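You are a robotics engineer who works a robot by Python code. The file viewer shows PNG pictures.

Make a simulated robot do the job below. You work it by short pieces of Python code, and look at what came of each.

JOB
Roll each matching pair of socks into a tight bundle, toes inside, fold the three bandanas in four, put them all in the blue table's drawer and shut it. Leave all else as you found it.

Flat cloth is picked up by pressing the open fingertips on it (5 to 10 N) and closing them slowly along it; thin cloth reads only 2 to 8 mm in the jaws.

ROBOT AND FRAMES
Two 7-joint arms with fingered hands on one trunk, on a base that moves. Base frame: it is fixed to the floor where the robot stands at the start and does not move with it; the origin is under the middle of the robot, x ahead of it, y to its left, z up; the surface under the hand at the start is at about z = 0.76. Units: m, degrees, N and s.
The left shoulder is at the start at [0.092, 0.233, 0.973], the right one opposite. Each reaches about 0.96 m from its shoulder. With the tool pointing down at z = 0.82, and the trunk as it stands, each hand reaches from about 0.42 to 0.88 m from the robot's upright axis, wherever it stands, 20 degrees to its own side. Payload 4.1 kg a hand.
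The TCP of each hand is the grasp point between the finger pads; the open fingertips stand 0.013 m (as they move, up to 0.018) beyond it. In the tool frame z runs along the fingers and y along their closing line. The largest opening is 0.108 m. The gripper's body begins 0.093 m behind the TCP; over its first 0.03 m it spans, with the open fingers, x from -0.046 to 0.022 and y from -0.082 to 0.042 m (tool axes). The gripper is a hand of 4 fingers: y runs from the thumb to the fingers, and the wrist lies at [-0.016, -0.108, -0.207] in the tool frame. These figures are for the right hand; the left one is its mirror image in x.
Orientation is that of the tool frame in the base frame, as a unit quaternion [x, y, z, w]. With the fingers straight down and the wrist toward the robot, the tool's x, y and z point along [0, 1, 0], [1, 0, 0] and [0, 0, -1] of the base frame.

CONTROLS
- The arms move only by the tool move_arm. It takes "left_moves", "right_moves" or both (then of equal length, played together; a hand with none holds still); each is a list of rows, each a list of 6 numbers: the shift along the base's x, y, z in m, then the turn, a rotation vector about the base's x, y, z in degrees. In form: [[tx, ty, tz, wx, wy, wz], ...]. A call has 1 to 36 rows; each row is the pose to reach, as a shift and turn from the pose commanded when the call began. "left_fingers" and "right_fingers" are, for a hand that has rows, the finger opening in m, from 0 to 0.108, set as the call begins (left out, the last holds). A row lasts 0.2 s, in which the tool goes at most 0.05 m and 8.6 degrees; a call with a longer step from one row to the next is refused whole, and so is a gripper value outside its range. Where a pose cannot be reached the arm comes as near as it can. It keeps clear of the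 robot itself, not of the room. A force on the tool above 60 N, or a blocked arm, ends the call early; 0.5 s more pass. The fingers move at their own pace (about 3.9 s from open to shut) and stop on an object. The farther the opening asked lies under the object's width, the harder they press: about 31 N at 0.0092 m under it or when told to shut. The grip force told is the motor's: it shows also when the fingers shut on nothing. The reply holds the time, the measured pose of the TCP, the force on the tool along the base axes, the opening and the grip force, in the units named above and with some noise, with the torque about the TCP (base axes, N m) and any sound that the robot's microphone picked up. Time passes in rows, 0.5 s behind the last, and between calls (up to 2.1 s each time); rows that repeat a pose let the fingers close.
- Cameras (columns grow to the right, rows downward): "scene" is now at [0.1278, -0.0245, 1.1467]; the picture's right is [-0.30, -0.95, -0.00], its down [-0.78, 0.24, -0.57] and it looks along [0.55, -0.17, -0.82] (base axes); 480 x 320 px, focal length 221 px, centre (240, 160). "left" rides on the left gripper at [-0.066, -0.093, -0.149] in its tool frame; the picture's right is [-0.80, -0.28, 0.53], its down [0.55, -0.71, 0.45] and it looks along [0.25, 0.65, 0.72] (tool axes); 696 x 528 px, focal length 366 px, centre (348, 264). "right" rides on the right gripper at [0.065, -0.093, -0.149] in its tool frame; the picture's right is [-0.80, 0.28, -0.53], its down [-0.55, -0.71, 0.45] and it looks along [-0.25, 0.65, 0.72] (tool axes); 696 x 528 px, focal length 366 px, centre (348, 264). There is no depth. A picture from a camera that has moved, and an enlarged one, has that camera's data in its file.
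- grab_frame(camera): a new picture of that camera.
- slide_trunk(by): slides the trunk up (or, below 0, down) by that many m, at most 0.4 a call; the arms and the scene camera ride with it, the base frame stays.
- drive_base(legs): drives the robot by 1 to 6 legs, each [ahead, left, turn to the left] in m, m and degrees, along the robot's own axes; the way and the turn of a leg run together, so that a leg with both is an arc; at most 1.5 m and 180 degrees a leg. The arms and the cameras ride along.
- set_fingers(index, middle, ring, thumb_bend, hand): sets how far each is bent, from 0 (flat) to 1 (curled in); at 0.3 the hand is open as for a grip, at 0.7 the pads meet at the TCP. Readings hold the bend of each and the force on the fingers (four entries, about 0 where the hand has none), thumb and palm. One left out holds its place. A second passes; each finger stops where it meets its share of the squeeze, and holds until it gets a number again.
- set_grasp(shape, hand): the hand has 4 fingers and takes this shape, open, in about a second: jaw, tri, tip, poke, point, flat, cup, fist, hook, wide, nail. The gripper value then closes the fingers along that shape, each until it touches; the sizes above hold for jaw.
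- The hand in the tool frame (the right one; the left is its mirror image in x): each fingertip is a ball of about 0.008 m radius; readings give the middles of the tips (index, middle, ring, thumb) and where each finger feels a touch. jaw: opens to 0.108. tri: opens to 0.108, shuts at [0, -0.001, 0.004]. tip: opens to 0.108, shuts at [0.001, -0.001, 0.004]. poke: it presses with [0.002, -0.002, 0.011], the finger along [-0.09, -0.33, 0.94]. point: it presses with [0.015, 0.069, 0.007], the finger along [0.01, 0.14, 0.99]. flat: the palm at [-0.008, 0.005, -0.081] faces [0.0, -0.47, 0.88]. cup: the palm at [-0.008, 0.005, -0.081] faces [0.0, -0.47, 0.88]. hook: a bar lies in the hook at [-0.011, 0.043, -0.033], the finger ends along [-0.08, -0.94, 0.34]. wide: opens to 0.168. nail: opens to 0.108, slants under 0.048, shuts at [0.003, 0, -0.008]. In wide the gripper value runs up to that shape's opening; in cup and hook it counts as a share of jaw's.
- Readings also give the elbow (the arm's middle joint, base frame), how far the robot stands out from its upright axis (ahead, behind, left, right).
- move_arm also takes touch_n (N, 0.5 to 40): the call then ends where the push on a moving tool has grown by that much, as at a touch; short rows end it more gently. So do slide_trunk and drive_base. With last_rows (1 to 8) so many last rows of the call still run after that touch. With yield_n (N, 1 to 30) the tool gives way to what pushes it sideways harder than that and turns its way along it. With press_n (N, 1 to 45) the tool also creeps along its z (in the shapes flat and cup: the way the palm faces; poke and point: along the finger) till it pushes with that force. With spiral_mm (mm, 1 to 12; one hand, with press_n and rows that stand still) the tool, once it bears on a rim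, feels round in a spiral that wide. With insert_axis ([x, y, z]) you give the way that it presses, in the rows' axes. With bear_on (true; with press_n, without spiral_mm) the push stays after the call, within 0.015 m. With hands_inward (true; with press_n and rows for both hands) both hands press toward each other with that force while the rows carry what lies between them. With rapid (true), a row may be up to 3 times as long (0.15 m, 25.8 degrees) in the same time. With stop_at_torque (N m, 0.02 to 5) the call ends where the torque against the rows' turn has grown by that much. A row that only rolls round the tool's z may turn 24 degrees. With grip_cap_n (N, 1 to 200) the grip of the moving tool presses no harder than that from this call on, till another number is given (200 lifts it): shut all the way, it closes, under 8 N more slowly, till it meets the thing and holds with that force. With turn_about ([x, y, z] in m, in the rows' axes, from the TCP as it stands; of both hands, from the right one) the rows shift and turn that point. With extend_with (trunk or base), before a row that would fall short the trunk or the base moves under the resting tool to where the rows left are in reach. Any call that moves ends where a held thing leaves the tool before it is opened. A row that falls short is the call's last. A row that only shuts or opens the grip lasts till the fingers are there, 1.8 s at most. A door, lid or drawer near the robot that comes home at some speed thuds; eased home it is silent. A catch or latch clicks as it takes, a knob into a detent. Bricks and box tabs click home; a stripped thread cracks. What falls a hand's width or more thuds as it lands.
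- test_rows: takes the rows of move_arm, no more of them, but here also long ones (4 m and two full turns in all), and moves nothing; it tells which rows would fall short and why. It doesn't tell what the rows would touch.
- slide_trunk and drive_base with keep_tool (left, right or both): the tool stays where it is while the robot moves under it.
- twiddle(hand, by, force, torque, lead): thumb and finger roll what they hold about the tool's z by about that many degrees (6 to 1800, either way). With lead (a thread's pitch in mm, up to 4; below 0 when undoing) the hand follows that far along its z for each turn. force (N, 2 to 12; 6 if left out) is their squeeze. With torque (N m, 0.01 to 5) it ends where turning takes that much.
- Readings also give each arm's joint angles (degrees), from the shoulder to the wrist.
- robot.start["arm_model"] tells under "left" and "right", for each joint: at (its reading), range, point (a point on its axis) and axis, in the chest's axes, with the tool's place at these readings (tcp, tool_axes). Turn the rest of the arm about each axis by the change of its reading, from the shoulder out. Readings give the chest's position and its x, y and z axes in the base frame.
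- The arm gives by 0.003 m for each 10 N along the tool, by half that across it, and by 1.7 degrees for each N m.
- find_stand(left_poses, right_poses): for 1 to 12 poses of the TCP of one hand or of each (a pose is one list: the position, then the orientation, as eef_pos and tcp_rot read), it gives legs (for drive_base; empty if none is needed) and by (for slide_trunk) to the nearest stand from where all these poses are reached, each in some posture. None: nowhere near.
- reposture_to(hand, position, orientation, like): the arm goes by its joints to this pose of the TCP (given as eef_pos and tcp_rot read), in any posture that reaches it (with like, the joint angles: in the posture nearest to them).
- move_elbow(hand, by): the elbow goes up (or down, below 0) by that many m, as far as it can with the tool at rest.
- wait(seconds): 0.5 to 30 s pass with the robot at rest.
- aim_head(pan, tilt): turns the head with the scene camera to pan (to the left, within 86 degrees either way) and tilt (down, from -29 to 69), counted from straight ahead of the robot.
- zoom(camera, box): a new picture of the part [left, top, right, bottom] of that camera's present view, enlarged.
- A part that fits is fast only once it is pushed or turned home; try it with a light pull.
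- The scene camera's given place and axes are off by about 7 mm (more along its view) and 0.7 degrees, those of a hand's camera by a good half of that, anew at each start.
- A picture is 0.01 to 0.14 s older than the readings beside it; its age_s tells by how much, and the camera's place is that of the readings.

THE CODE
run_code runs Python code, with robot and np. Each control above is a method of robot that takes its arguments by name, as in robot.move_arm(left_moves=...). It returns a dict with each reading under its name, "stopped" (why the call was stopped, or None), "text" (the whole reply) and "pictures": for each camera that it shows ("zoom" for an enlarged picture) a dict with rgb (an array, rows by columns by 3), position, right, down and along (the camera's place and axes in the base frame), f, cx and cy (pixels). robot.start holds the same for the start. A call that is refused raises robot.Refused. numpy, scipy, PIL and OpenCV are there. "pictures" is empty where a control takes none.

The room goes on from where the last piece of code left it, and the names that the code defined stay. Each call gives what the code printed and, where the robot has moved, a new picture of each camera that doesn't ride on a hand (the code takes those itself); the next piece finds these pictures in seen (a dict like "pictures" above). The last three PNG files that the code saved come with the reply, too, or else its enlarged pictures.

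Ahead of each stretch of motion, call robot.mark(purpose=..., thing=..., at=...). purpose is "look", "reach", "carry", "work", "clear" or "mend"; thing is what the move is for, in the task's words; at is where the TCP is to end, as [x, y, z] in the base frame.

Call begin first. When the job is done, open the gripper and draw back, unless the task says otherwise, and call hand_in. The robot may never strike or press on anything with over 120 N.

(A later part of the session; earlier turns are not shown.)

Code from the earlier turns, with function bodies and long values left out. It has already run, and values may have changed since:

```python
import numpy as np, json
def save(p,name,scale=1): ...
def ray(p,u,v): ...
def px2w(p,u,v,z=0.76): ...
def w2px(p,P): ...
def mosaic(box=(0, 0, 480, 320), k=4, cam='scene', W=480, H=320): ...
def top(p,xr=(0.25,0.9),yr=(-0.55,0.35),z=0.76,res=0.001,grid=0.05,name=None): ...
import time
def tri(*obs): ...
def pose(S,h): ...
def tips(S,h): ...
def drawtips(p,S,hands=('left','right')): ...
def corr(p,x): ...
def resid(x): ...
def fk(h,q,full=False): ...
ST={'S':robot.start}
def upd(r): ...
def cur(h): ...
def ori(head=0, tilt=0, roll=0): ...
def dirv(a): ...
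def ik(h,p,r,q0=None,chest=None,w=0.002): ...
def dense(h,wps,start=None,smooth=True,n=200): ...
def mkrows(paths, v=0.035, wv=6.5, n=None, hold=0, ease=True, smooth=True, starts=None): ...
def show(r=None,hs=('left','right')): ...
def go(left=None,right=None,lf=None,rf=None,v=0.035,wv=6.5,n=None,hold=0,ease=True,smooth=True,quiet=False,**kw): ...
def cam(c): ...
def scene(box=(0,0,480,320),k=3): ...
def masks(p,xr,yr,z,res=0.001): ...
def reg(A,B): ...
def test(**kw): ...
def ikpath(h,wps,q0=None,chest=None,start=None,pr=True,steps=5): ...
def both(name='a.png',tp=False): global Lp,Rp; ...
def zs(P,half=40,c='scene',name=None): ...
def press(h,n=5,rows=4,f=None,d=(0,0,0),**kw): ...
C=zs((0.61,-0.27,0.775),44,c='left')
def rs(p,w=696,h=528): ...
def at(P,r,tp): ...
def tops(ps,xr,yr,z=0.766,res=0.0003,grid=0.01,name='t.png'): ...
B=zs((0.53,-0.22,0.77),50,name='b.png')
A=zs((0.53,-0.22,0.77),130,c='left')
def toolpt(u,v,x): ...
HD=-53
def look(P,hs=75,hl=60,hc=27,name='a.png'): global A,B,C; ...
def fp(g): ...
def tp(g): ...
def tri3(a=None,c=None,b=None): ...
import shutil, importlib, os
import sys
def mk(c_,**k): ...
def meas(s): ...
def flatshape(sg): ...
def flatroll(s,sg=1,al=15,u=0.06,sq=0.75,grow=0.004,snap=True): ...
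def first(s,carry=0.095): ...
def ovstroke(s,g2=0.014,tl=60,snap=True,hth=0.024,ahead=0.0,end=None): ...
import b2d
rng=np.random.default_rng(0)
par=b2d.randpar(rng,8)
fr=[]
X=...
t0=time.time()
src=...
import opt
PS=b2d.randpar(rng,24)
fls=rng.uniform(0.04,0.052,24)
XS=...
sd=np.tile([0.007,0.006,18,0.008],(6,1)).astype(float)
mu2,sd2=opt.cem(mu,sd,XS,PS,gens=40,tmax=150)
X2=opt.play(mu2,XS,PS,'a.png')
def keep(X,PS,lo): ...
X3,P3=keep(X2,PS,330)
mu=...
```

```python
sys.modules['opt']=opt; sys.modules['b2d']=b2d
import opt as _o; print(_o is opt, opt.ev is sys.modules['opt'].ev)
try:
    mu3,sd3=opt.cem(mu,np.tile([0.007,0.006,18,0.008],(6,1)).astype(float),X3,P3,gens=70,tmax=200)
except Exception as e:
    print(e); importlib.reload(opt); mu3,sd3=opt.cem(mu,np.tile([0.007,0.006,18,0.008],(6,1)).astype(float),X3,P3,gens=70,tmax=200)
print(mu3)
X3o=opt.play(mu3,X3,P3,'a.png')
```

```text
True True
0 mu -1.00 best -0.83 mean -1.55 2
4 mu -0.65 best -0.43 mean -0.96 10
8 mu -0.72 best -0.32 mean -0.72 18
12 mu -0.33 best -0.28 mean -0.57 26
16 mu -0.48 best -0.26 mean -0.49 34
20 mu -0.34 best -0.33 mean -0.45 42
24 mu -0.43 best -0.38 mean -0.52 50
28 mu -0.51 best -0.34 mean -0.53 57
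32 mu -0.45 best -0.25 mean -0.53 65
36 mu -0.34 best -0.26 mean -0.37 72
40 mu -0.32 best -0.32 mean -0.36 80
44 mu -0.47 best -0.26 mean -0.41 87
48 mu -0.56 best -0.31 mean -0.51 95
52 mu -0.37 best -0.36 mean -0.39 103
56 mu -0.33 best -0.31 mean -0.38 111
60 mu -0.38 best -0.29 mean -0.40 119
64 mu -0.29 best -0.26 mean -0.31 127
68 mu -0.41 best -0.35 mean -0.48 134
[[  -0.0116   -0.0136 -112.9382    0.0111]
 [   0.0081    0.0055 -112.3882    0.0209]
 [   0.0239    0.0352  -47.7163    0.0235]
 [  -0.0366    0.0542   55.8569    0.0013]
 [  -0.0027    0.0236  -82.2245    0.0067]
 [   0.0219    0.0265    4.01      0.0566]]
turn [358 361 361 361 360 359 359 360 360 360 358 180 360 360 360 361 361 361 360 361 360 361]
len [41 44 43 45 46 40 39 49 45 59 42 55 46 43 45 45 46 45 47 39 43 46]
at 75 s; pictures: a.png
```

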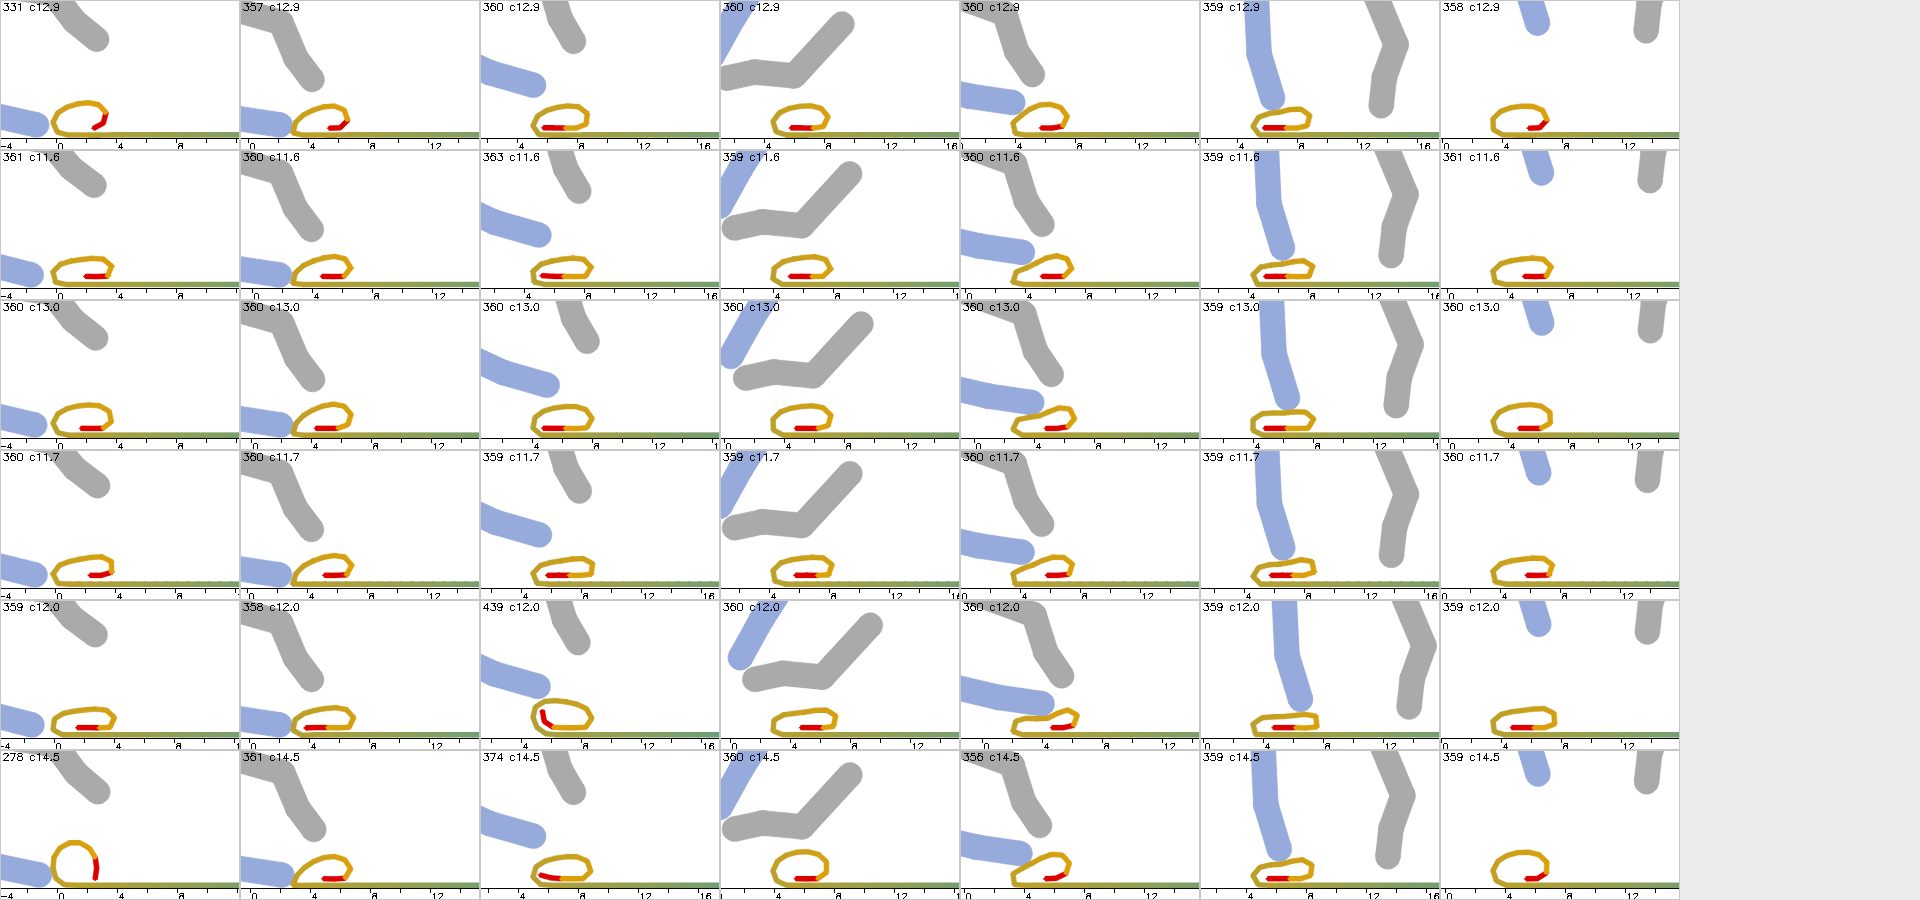

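```python
def spiral(turns,r0,t,asp=1.0):
    th=np.linspace(0,turns*2*np.pi,300); r=r0+t*th/(2*np.pi); ang=-np.pi/2-(turns*2*np.pi-th)
    z=r*np.exp(1j*ang); z=z.real*asp+1j*z.imag; z=z-z[-1]+1j*t/2
    return b2d.poly(np.r_[z,0.7+1j*t/2])
par=np.array([[c_,0.005,1.1,0.8,0.45] for c_ in (0.010,0.0125,0.015)]*2)
fr=[]
for tn in (1.25,1.5,1.75,2.0,2.25,2.5,2.75,3.0):
    X=np.array([spiral(tn,r0,0.005,asp) for r0,asp in[(0.006,1.3)]*3+[(0.008,1.5)]*3])
    X=b2d.settle(X,par,2.0); fr.append(np.c_[X,np.full((6,7),0.5j)])
b2d.draw(fr,par,'a.png',range(6))
# flat finger rolling from 360
def flatH(tip,al):
    d_=np.exp(1j*(np.pi-np.radians(al)))
    return np.stack([tip+d_*L_ for L_ in(0,0.03,0.06,0.10)]+[tip+0.3j,tip+0.31j,tip+0.32j],-1)
def flatrun(X,P_,al=8,u=0.06,sq=0.7,grow=0.005,hmin=0.0):
    a_,b_,H=b2d.feats(X,P_); st=(a_+0.008)+1j*(np.maximum(H*sq,hmin)+0.008); A_=np.radians(al)
    dv=u*(1+np.cos(A_))+1j*(-u*np.sin(A_)+grow)
    pts=[st+0.04j*(1-k/5) for k in range(6)]+[st+dv*k/40 for k in range(1,41)]+[st+dv+0.05j*k/6 for k in range(1,7)]+[st+dv+0.05j]*20
    return b2d.simulate(X,flatH(np.array(pts),al),P_,rec=[5,13,21,29,37,45,51,71])
for al,u,sq in((8,0.06,0.7),(8,0.075,0.7),(5,0.09,0.7),(8,0.075,0.85),(12,0.065,0.85)):
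    X1,_,fr=flatrun(X3,P3,al,u,sq); print(al,u,sq,np.round(np.degrees(b2d.turning(fr[5][:,:44]).sum(1))).astype(int),np.round(np.degrees(b2d.turning(X1).sum(1))).astype(int))
X1,_,fr=flatrun(X3,P3,8,0.075,0.7); b2d.draw(fr,P3,'b.png',range(6))
```

```text
8 0.06 0.7 [360 360 538 357 360 362 180 367 363 350 360 180 351 545 365 368 360 347 361 360 347 369] [185 360 296 179 180 197 180 361 181 360 187 180 180 555 183 204 182 359 184 180 361 195]
8 0.075 0.7 [361 545 557 345 360 361 180 381 547 349 361 180 354 363 386 362 544 342 360 367 349 364] [181 548 350 361 180 196 180 359 181 360 189 180 180 298 188 188 359 359 180 180 361 180]
5 0.09 0.7 [361 360 361 348 360 361 180 360 361 352 361 180 362 360 360 360 543 349 360 361 351 360] [182 183 180 361 180 195 180 360 184 360 187 180 180 180 180 180 259 359 180 180 361 180]
8 0.075 0.85 [302 341 318 360 360 194 180 360 192 360 239 180 360 360 359 361 360 360 361 186 360 359] [183 180 181 180 180 194 180 180 185 360 189 180 180 180 180 181 180 180 180 180 180 180]
12 0.065 0.85 [357 360 350 547 361 194 180 360 292 360 302 180 360 361 361 360 360 360 361 254 361 361] [183 180 181 357 180 194 180 358 185 360 188 180 180 180 180 182 180 180 180 180 180 180]
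at 75 s; pictures: a.png, b.png
```

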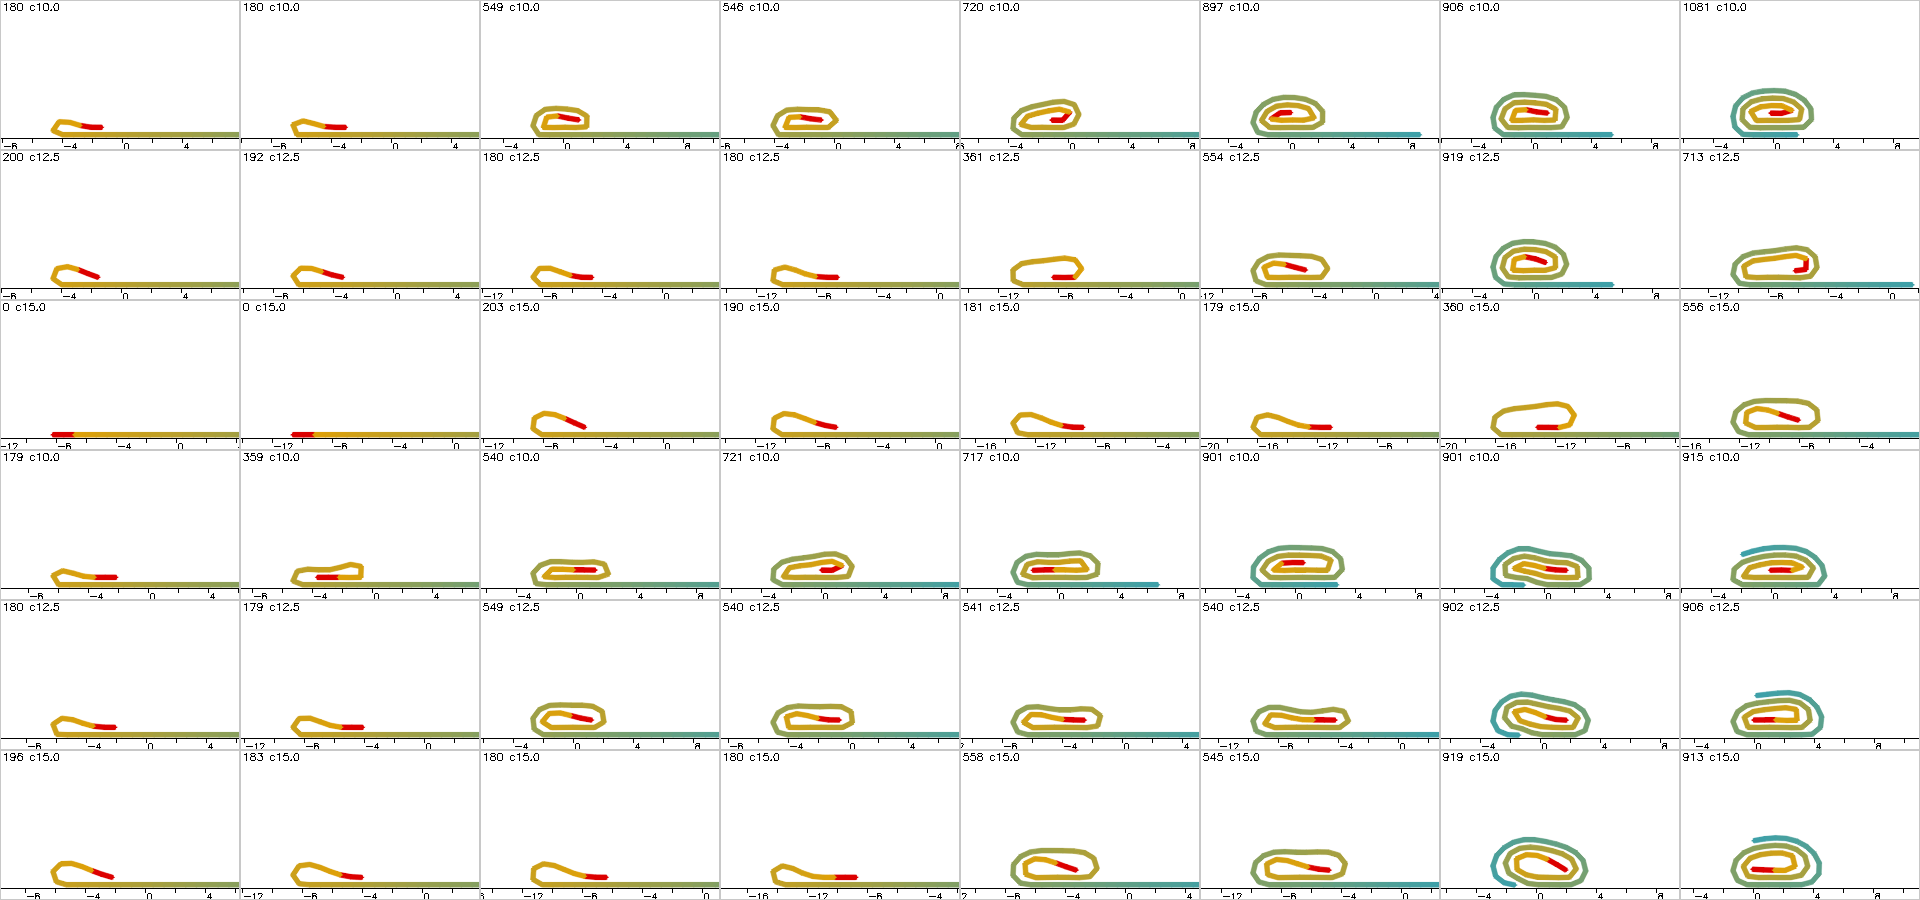

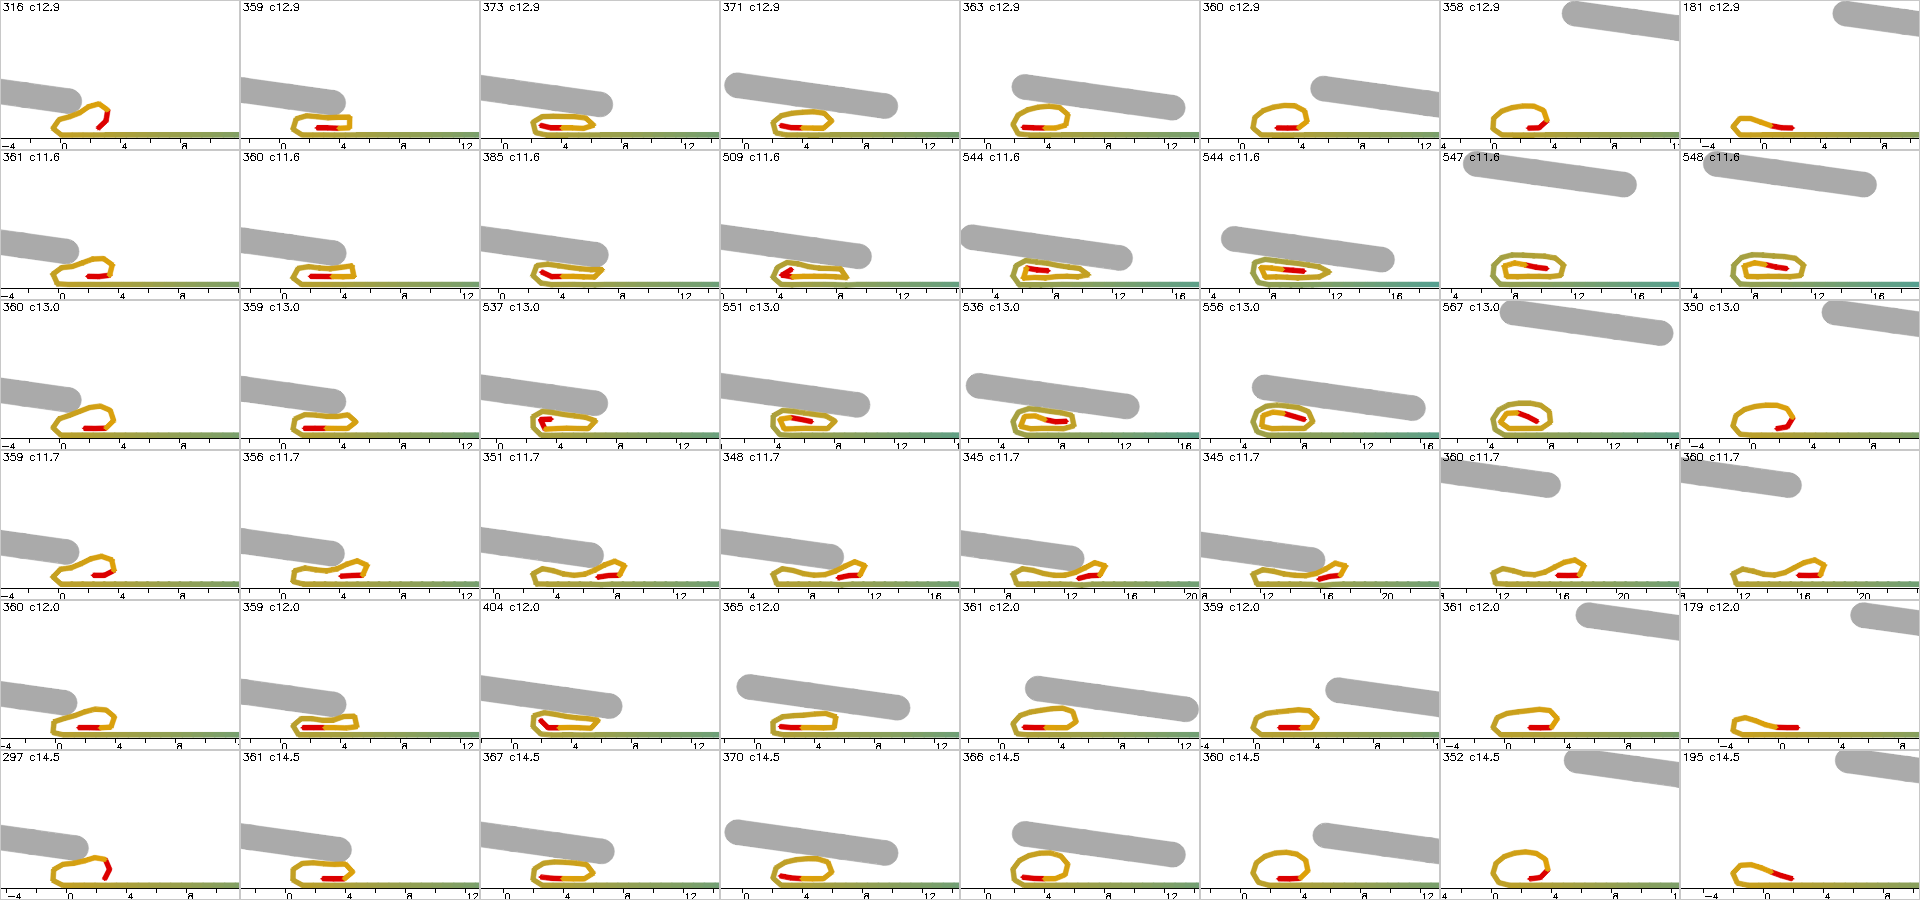

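```python
src=open('opt.py').read()
src=src.replace("""    return np.minimum(T-T0,np.radians(270))/np.pi-0.25*neg/np.pi-0.6*np.maximum(b-a-0.035,0)/0.02-2*np.maximum(mpen-0.45,0)""",
"""    a0,b0,H0=feats(X0,par)
    return np.clip(T-T0,-0.5,np.radians(200))/np.pi-0.15*neg/np.pi-0.35*np.maximum(b-a-(b0-a0)-0.003,0)/0.02-2*np.maximum(mpen-0.45,0)""")
src=src.replace("X1,mpen,_=simulate(X,Hs,par); s=score(X1,X,par,mpen,dirn)","X1,mpen,fr=simulate(X,Hs,par,rec=[_[-5],_[-4]]); s=score(X1,X,par,mpen,dirn)+0.25*sum(np.clip((turning(f[:,:N]).sum(1)-turning(X).sum(1))*dirn,0,np.pi) for f in fr)/np.pi-0.0008*np.abs(np.diff(P[...,2],axis=1)).sum(1)")
src=src.replace("C[0]=mu\n","C[0]=mu; C[...,2]=np.clip(C[...,2],-50,62); C[...,1]=np.maximum(C[...,1],0.008); C[:,1:,3]=np.maximum(C[:,1:,3],0.003)\n").replace("[4,10]","[4,18]")
open('opt.py','w').write(src); sys.modules['opt']=opt; sys.modules['b2d']=b2d; importlib.reload(opt)
def flatspiral(nh,Ls,t):
    # nh half turns; Ls inner straight length
    pts=[]; up=nh%2==1; y=0; x=Ls*(1 if up else 0)
    z=[x+0j]; r=t*0.75; ylo=yhi=0
    for k in range(nh):
        rear=(nh-k)%2==1
        if rear: 
            yn=ylo-(2*r if k==0 else t); R_=(y-yn)/2; z+=list(0+1j*(y-R_)+R_*np.exp(1j*np.linspace(np.pi/2,1.5*np.pi,12))); y=ylo=yn
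        else:
            yn=yhi+(2*r if k==0 else t); R_=(yn-y)/2; z+=list(Ls+1j*(y+R_)+R_*np.exp(1j*np.linspace(-np.pi/2,np.pi/2,12))); y=yhi=yn
    z=np.array(z); z=z-1j*y+1j*t/2; return b2d.poly(np.r_[z,0.8+1j*t/2])
def states(nh,lo,hi,n=28):
    P_=b2d.randpar(rng,n); P_[:,0]=rng.uniform(0.0095,0.0135,n)
    X=b2d.settle(np.array([flatspiral(nh,rng.uniform(lo,hi),p[1]) for p in P_]),P_,2.0); return keep(X,P_,nh*180-25)
X3,P3=states(2,0.036,0.046); print(len(X3),np.round(b2d.feats(X3,P3)[1]*1000))
SD=np.tile([0.007,0.006,16,0.006],(6,1)).astype(float)
mu=np.array([[-0.012,0.009,-30,-0.015],[0.005,0.009,-15,0.012],[-0.02,0.02,10,0.007],[-0.015,0.055,30,0.007],[0.02,0.036,45,0.01],[0.025,0.034,20,0.04]])
mu3,sd3=opt.cem(mu,SD,X3,P3,gens=60,tmax=170); print(mu3)
X3o=opt.play(mu3,X3,P3,'a.png')
```

```text
13 [57. 58. 57. 54. 60. 52. 52. 53. 61. 58. 52. 56. 55.]
0 mu 0.53 best 0.83 mean -0.17 4
4 mu 1.16 best 1.16 mean 0.42 22
8 mu 1.03 best 1.27 mean 0.58 39
12 mu 1.14 best 1.28 mean 0.72 56
16 mu 1.34 best 1.40 mean 0.90 73
20 mu 1.21 best 1.44 mean 0.88 90
24 mu 1.05 best 1.21 mean 0.85 105
28 mu 1.27 best 1.49 mean 1.21 120
32 mu 1.05 best 1.46 mean 0.91 136
36 mu 1.20 best 1.21 mean 1.00 151
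40 mu 1.23 best 1.23 mean 1.08 167
[[ -0.0121   0.0093 -35.0635  -0.018 ]
 [ -0.0205   0.0086 -16.5533   0.0106]
 [ -0.0188   0.0228 -11.6543   0.0091]
 [  0.0114   0.0464   7.1025   0.0155]
 [  0.0306   0.0259   4.2265   0.0181]
 [  0.0124   0.0455   3.4009   0.048 ]]
turn [543 550 545 540 360 549 555 547 540 541 554 180 549]
len [65 65 59 56 62 55 53 55 62 63 54 61 57]
at 75 s; pictures: a.png
```

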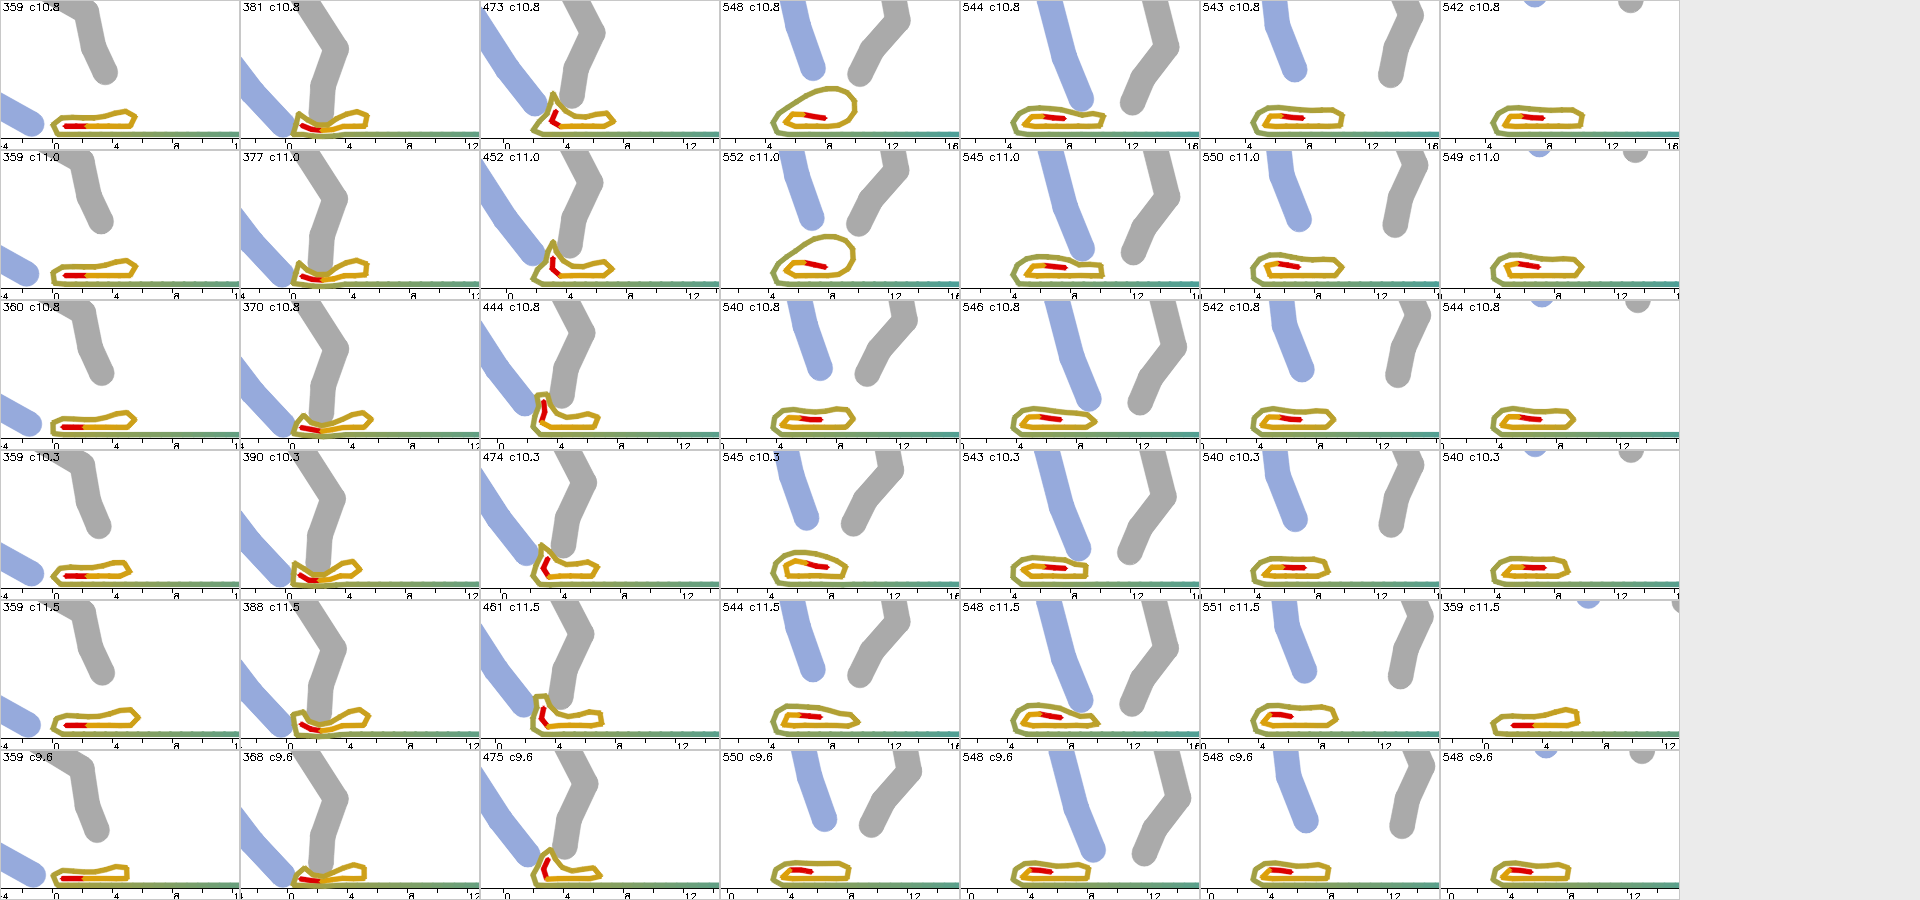

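```python
def st1(P_,bite,way,steps):
    B=len(P_); t=P_[:,1]; X=np.array([b2d.poly([0+1j*tt/2,0.8+1j*tt/2]) for tt in t]); X=X+1j*0.0006*np.sin(np.pi*np.clip(np.arange(44)/7,0,1))**2
    h=0.008+0.7*t; o=np.ones(B); gp=1.2*t
    W=[np.c_[0.004*o,h+0.01,0*o,bite*o],np.c_[0.004*o,h,0*o,bite*o],np.c_[(0.004+bite-gp),h,0*o,gp]]
    for w in way: W.append(np.c_[(0.004+bite+w[0])*o,w[1]*o,w[2]*o,gp if w[3] is None else w[3]*o])
    st=[3,10]+steps; Hs=b2d.traj(np.array(W),st,hmin=(0.005,0.005)); cs=np.cumsum(st)
    X1,_,fr=b2d.simulate(X,Hs,P_,rec=list(cs[1:]))
    a_,b_,H=b2d.feats(X1,P_); print(np.round(np.degrees(b2d.turning(X1).sum(1))).astype(int),np.round((b_-a_)*1000).astype(int)); return fr
P1_=b2d.randpar(rng,12); P1_[:,0]=np.linspace(0.009,0.016,12)
for bite in(0.028,0.04):
  for cy in(0.02,0.035,0.05):
    for hh in(0.03,0.042):
        print(bite,cy,hh,end=' ')
        fr=st1(P1_,bite,[(cy*0.3,0.04,20,None),(cy,hh+0.004,50,None),(cy+0.025,hh-0.006,15,0.02),(cy+0.045,hh-0.008,0,0.035),(cy+0.05,0.08,0,0.04),(cy+0.05,0.08,0,0.04)],[8,8,10,8,6,25])
fr=st1(P1_,0.04,[(0.01,0.04,20,None),(0.035,0.034,50,None),(0.06,0.024,15,0.02),(0.08,0.022,0,0.035),(0.085,0.08,0,0.04),(0.085,0.08,0,0.04)],[8,8,10,8,6,25]); b2d.draw(fr,P1_,'a.png',[0,3,6,9,11])
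```

```text
0.028 0.02 0.03 [   0    0    0    0 -180 -180    0 -179    0    0    0    0] [10 10 10 10 25 23 10 30 10 10 10 10]
0.028 0.02 0.042 [   0    0    0    0 -180 -180    0 -179    0    0    0    0] [10 10 10 10 25 23 10 30 10 10 10 10]
0.028 0.035 0.03 [   0    0    0    0 -180 -180    0 -180    0    0    0    0] [10 10 10 10 23 22 10 26 10 10 10 10]
0.028 0.035 0.042 [   0    0    0    0 -180 -180    0 -180    0 -145    0    0] [10 10 10 10 23 22 10 26 10 30 10 10]
0.028 0.05 0.03 [   0    0    0    0 -180 -180    0 -180    0    0    0    0] [10 10 10 10 20 24 10 24 10 10 10 10]
0.028 0.05 0.042 [   0    0    0    0 -180 -180    0 -180    0    0    0    0] [10 10 10 10 20 24 10 24 10 10 10 10]
0.04 0.02 0.03 [  -6  180  180  180    0 -180  180    0  226  180    0    0] [33 66 76 81 10 31 78 10 82 74 10 10]
0.04 0.02 0.042 [ -40  -52  -26   -7    0 -180   -9    0  180  180    0    0] [36 40 40 38 10 30 38 10 80 76 10 10]
0.04 0.035 0.03 [   2  180  171   -7    0 -180  180    0  180  180    0    0] [39 70 83 94 10 35 83 10 82 83 10 10]
0.04 0.035 0.042 [  -3  -28   -2  180    0 -180  180    0  180  180    0    0] [38 40 43 88 10 35 85 10 84 88 10 10]
0.04 0.05 0.03 [   4   -6  180  180    0 -180  180    0  180  180    0    0] [46 48 84 89 10 35 92 10 90 90 10 10]
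0.04 0.05 0.042 [   1    3   -4  -11    0 -180  180    0  180  180    0    0] [51 49 54 57 10 24 96 10 92 93 10 10]
[   2  180   -9  180    0 -180  180    0  180  180    0    0] [39 70 67 83 10 35 83 10 82 83 10 10]
at 75 s; pictures: a.png
```

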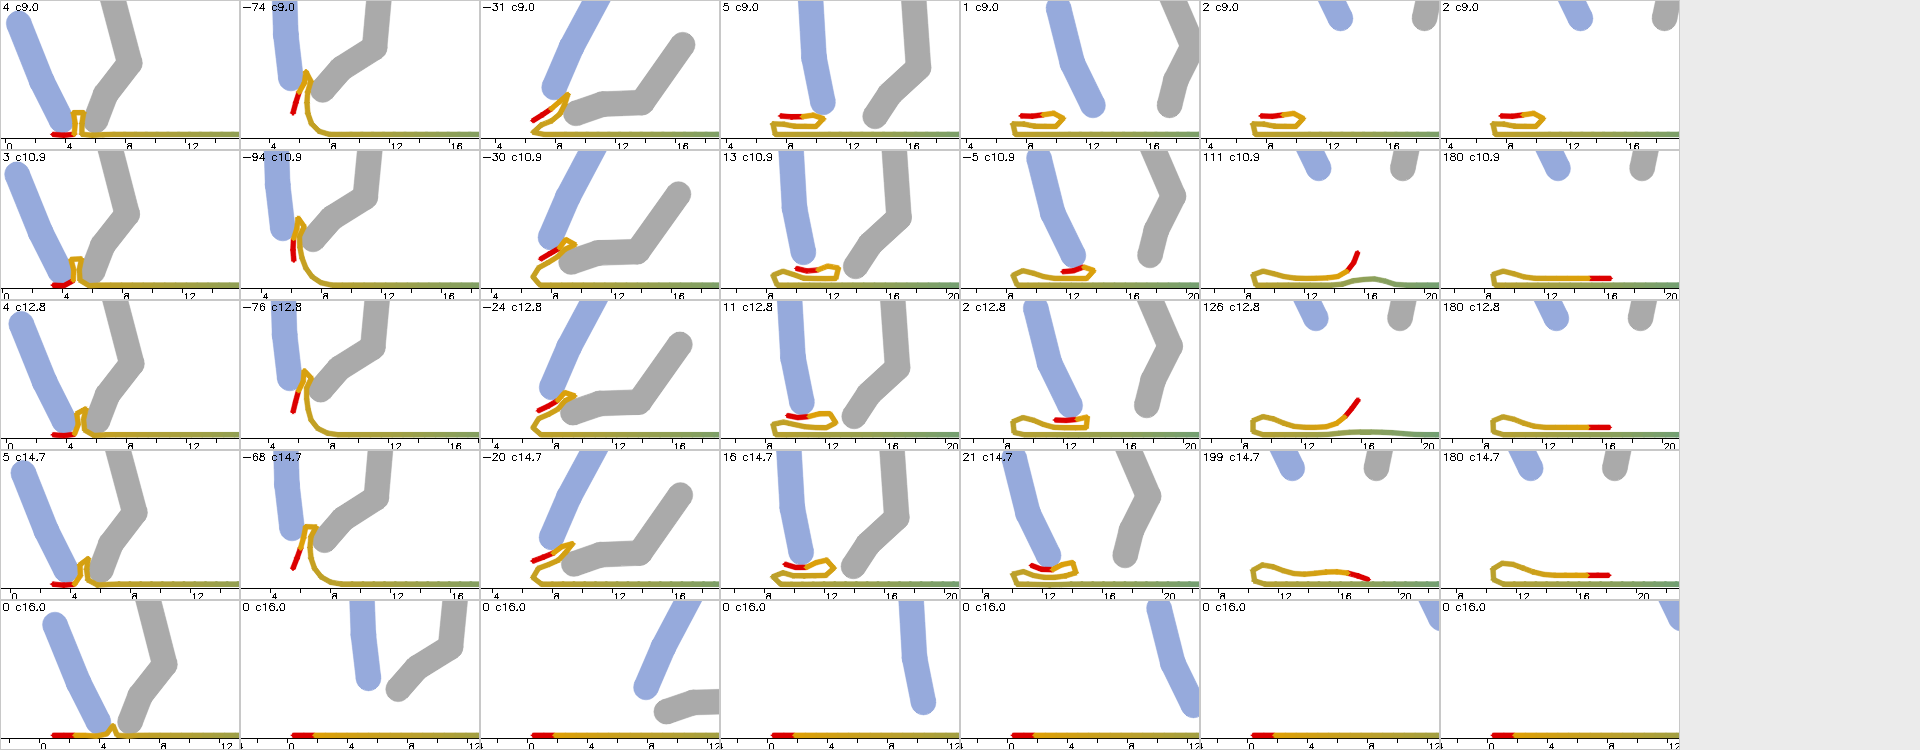

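```python
src=open('opt.py').read()
src=src.replace("w=min(1,k/3.)","w=min(1,k)").replace("0.35*np.maximum(b-a-(b0-a0)-0.003,0)/0.02","0.45*np.maximum(b-a-np.minimum(b0-a0+0.003,LMAX),0)/0.02").replace("def build","LMAX=0.05\ndef build").replace("steps=[4]+[6]*(K-1)","steps=[4,10]+[6]*(K-2)")
open('opt.py','w').write(src); sys.modules['opt']=opt; sys.modules['b2d']=b2d; importlib.reload(opt)
PS=b2d.randpar(rng,24); PS[:,0]=rng.uniform(0.0095,0.014,24); fls=rng.uniform(0.06,0.085,24)
XS=b2d.settle(np.array([b2d.poly([fl+0.008j,0.012+0.018j,0.003+0.017j,0.0+0.01j,0.003+0.004j,0.01+0.0025j,0.6+0.0025j]) for fl in fls]),PS,0.8)
mu=np.array([[-0.012,0.014,0,-0.012],[-0.04,0.018,5,0.012],[-0.03,0.022,15,0.005],[-0.025,0.05,25,0.005],[0.012,0.034,40,0.008],[0.018,0.03,15,0.035]])
mu2,sd2=opt.cem(mu,SD*0.8,XS,PS,gens=60,tmax=220); print(mu2)
X2=opt.play(mu2,XS,PS,'a.png')
```

```text
0 mu -0.22 best 0.56 mean -0.20 3
4 mu 1.03 best 1.03 mean -0.08 16
8 mu 1.00 best 1.00 mean 0.41 30
12 mu 0.73 best 0.97 mean 0.27 42
16 mu 0.96 best 0.97 mean 0.67 55
20 mu 0.70 best 0.82 mean 0.44 67
24 mu 1.00 best 1.04 mean 0.82 80
28 mu 1.04 best 1.07 mean 0.76 92
32 mu 0.83 best 1.08 mean 0.81 105
36 mu 0.94 best 1.07 mean 0.84 116
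40 mu 1.06 best 1.12 mean 0.96 128
44 mu 0.55 best 1.02 mean 0.66 141
48 mu 0.87 best 1.02 mean 0.73 153
52 mu 0.81 best 1.19 mean 0.83 166
56 mu 1.12 best 1.12 mean 0.81 179
[[-0.0188  0.0209  1.7116 -0.0159]
 [-0.0477  0.0138 10.044   0.0146]
 [-0.0183  0.0161 11.554   0.0125]
 [-0.0301  0.0521 11.4814  0.0046]
 [ 0.0012  0.0101 17.9199  0.0196]
 [ 0.0232  0.033   4.4331  0.0381]]
turn [360 360 180 361 360 360 360 360 360 180 360 360 360 360 360 361 181 360 360 360 360 360 360 360]
len [63 62 73 47 50 90 63 56 65 68 64 61 60 55 64 50 52 61 59 58 63 57 53 62]
at 75 s; pictures: a.png
```

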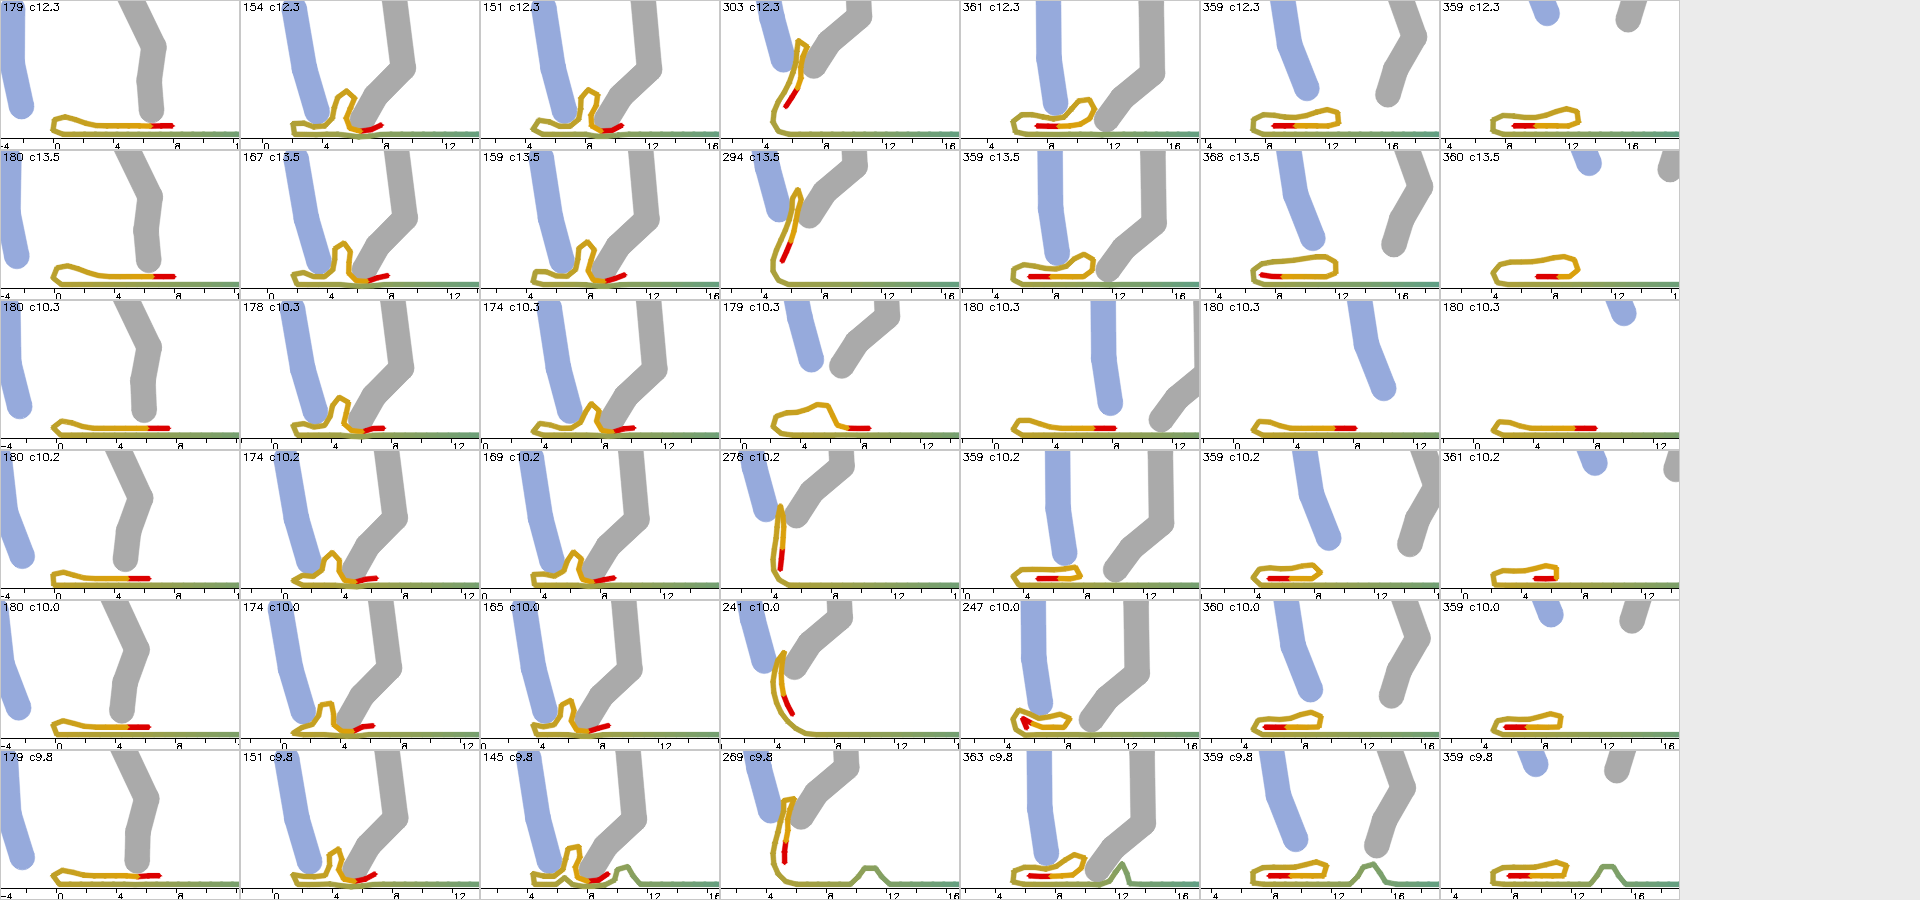

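```python
robot.mark(purpose='mend',thing='yellow socks, toes',at=[0.465,-0.163,0.80])
p,q=cur('right')
r=go(right=[(p+[0,0,0.016],None),(p+[0.001,-0.001,0.03],ori(HD,-2))],rf=0.04,n=6)
look(np.array([0.463,-0.16,0.77]),110)
tops([A,C,B],(0.41,0.53),(-0.23,-0.10),z=0.764,res=0.0002,grid=0.02)
```

```text
r p [ 0.4646 -0.1622  0.8062] ori [-52.5  -1.8  -0.1] F [-1.4, 2.3, -1.7] gap 0.0409 grip 0.1 ff [0.0, 0.0, 0.0, 0.0, 0.0, 0.0] q [112, 52, -97, 125, -96, 98, -36]
  | right joints allow a turn about the tool's z of: [250.0, -100.0]
at 77 s; pictures: scene, a.png, t.png
```

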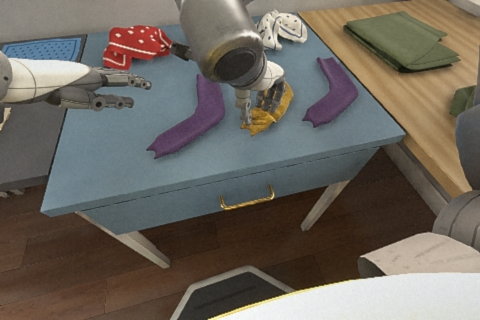

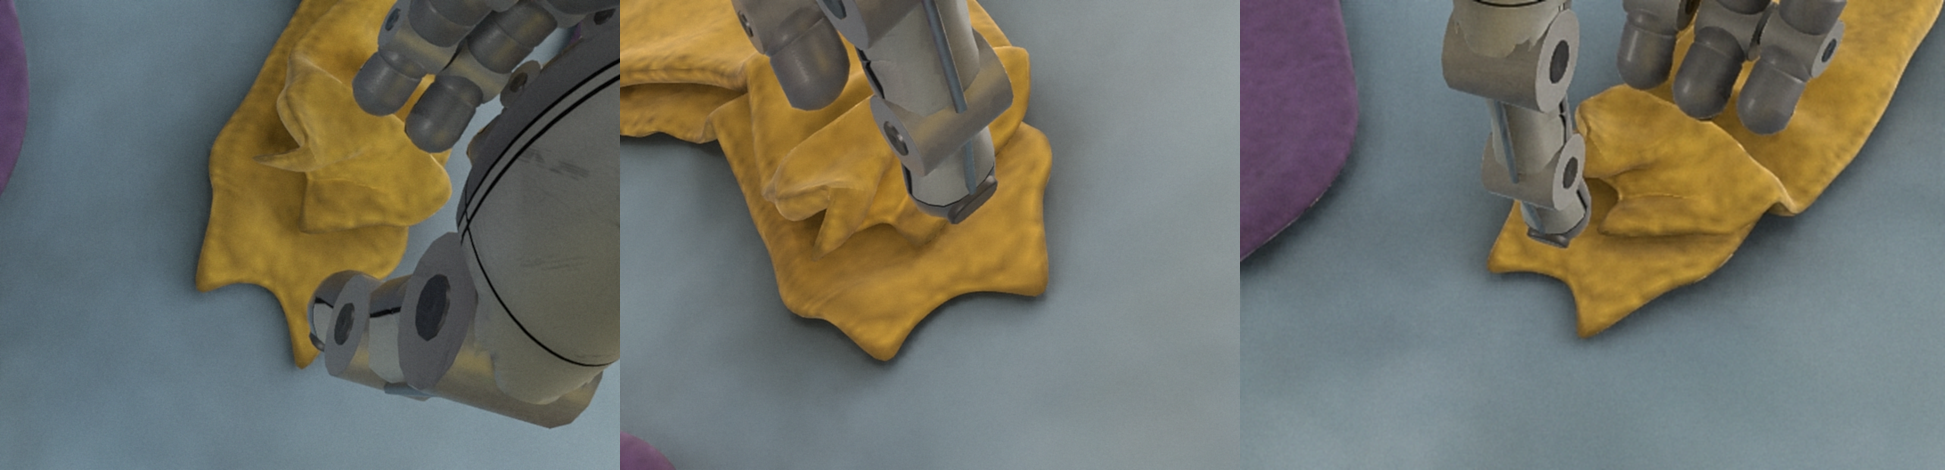

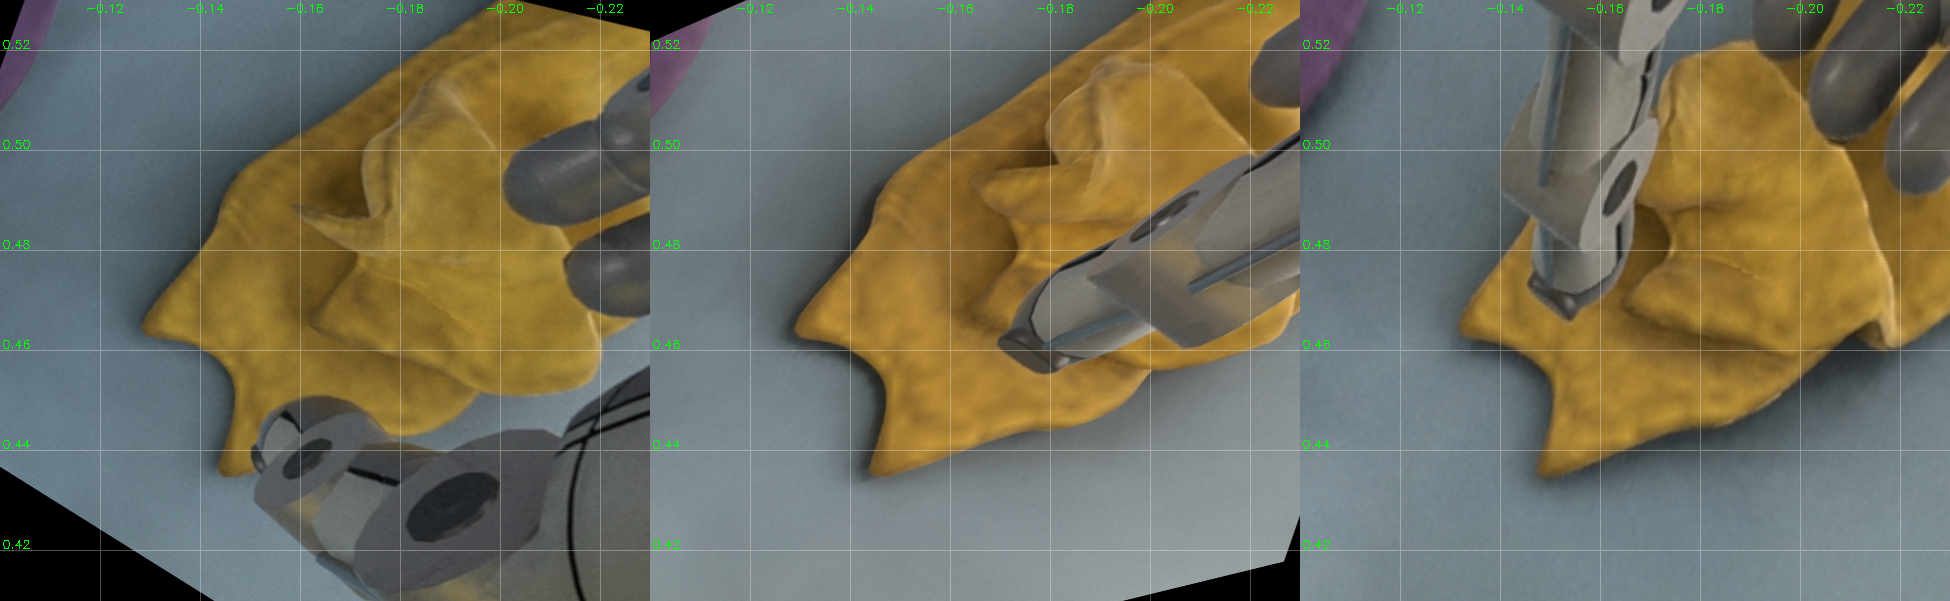

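```python
robot.mark(purpose='reach',thing='yellow socks, toes',at=[0.479,-0.176,0.775])
P=np.array([0.4785,-0.1765,0.775])
r=go(right=[(P+[0,0,0.022],ori(HD,-2.2)),(P,ori(HD,-2.2))],rf=0.046,n=6,quiet=True)
r=press('right',7,3); print(tips(ST['S'],'right'))
look(P,100,name='b.png')
robot.mark(purpose='work',thing='yellow socks, roll',at=list(P))
r=press('right',7,11,f=0.0,grip_cap_n=22)
look(P,90)
```

```text
r p [ 0.4785 -0.1765  0.7755] ori [-53.1  -2.3  -0. ] F [-1.0, 1.8, 8.4] gap 0.0442 grip 0.1 ff [0.1, 0.1, 0.1, 0.0, 0.0, 0.0] q [108, 52, -99, 125, -100, 97, -36]
  | right joints allow a turn about the tool's z of: [250.0, -100.0]
[[ 0.5041 -0.1958  0.7727]
 [ 0.4894 -0.2071  0.773 ]
 [ 0.4752 -0.2176  0.7769]
 [ 0.4577 -0.1536  0.771 ]]
r p [ 0.4789 -0.1763  0.7766] ori [-53.1  -2.3   0.1] F [-0.5, 2.2, 7.2] gap 0.0 grip 22.1 ff [0.0, 0.0, 0.1, 0.0, 0.0, 0.0] q [108, 52, -99, 125, -100, 97, -36]
  | right joints allow a turn about the tool's z of: [250.0, -100.0]
at 84 s; pictures: scene, b.png, a.png
```

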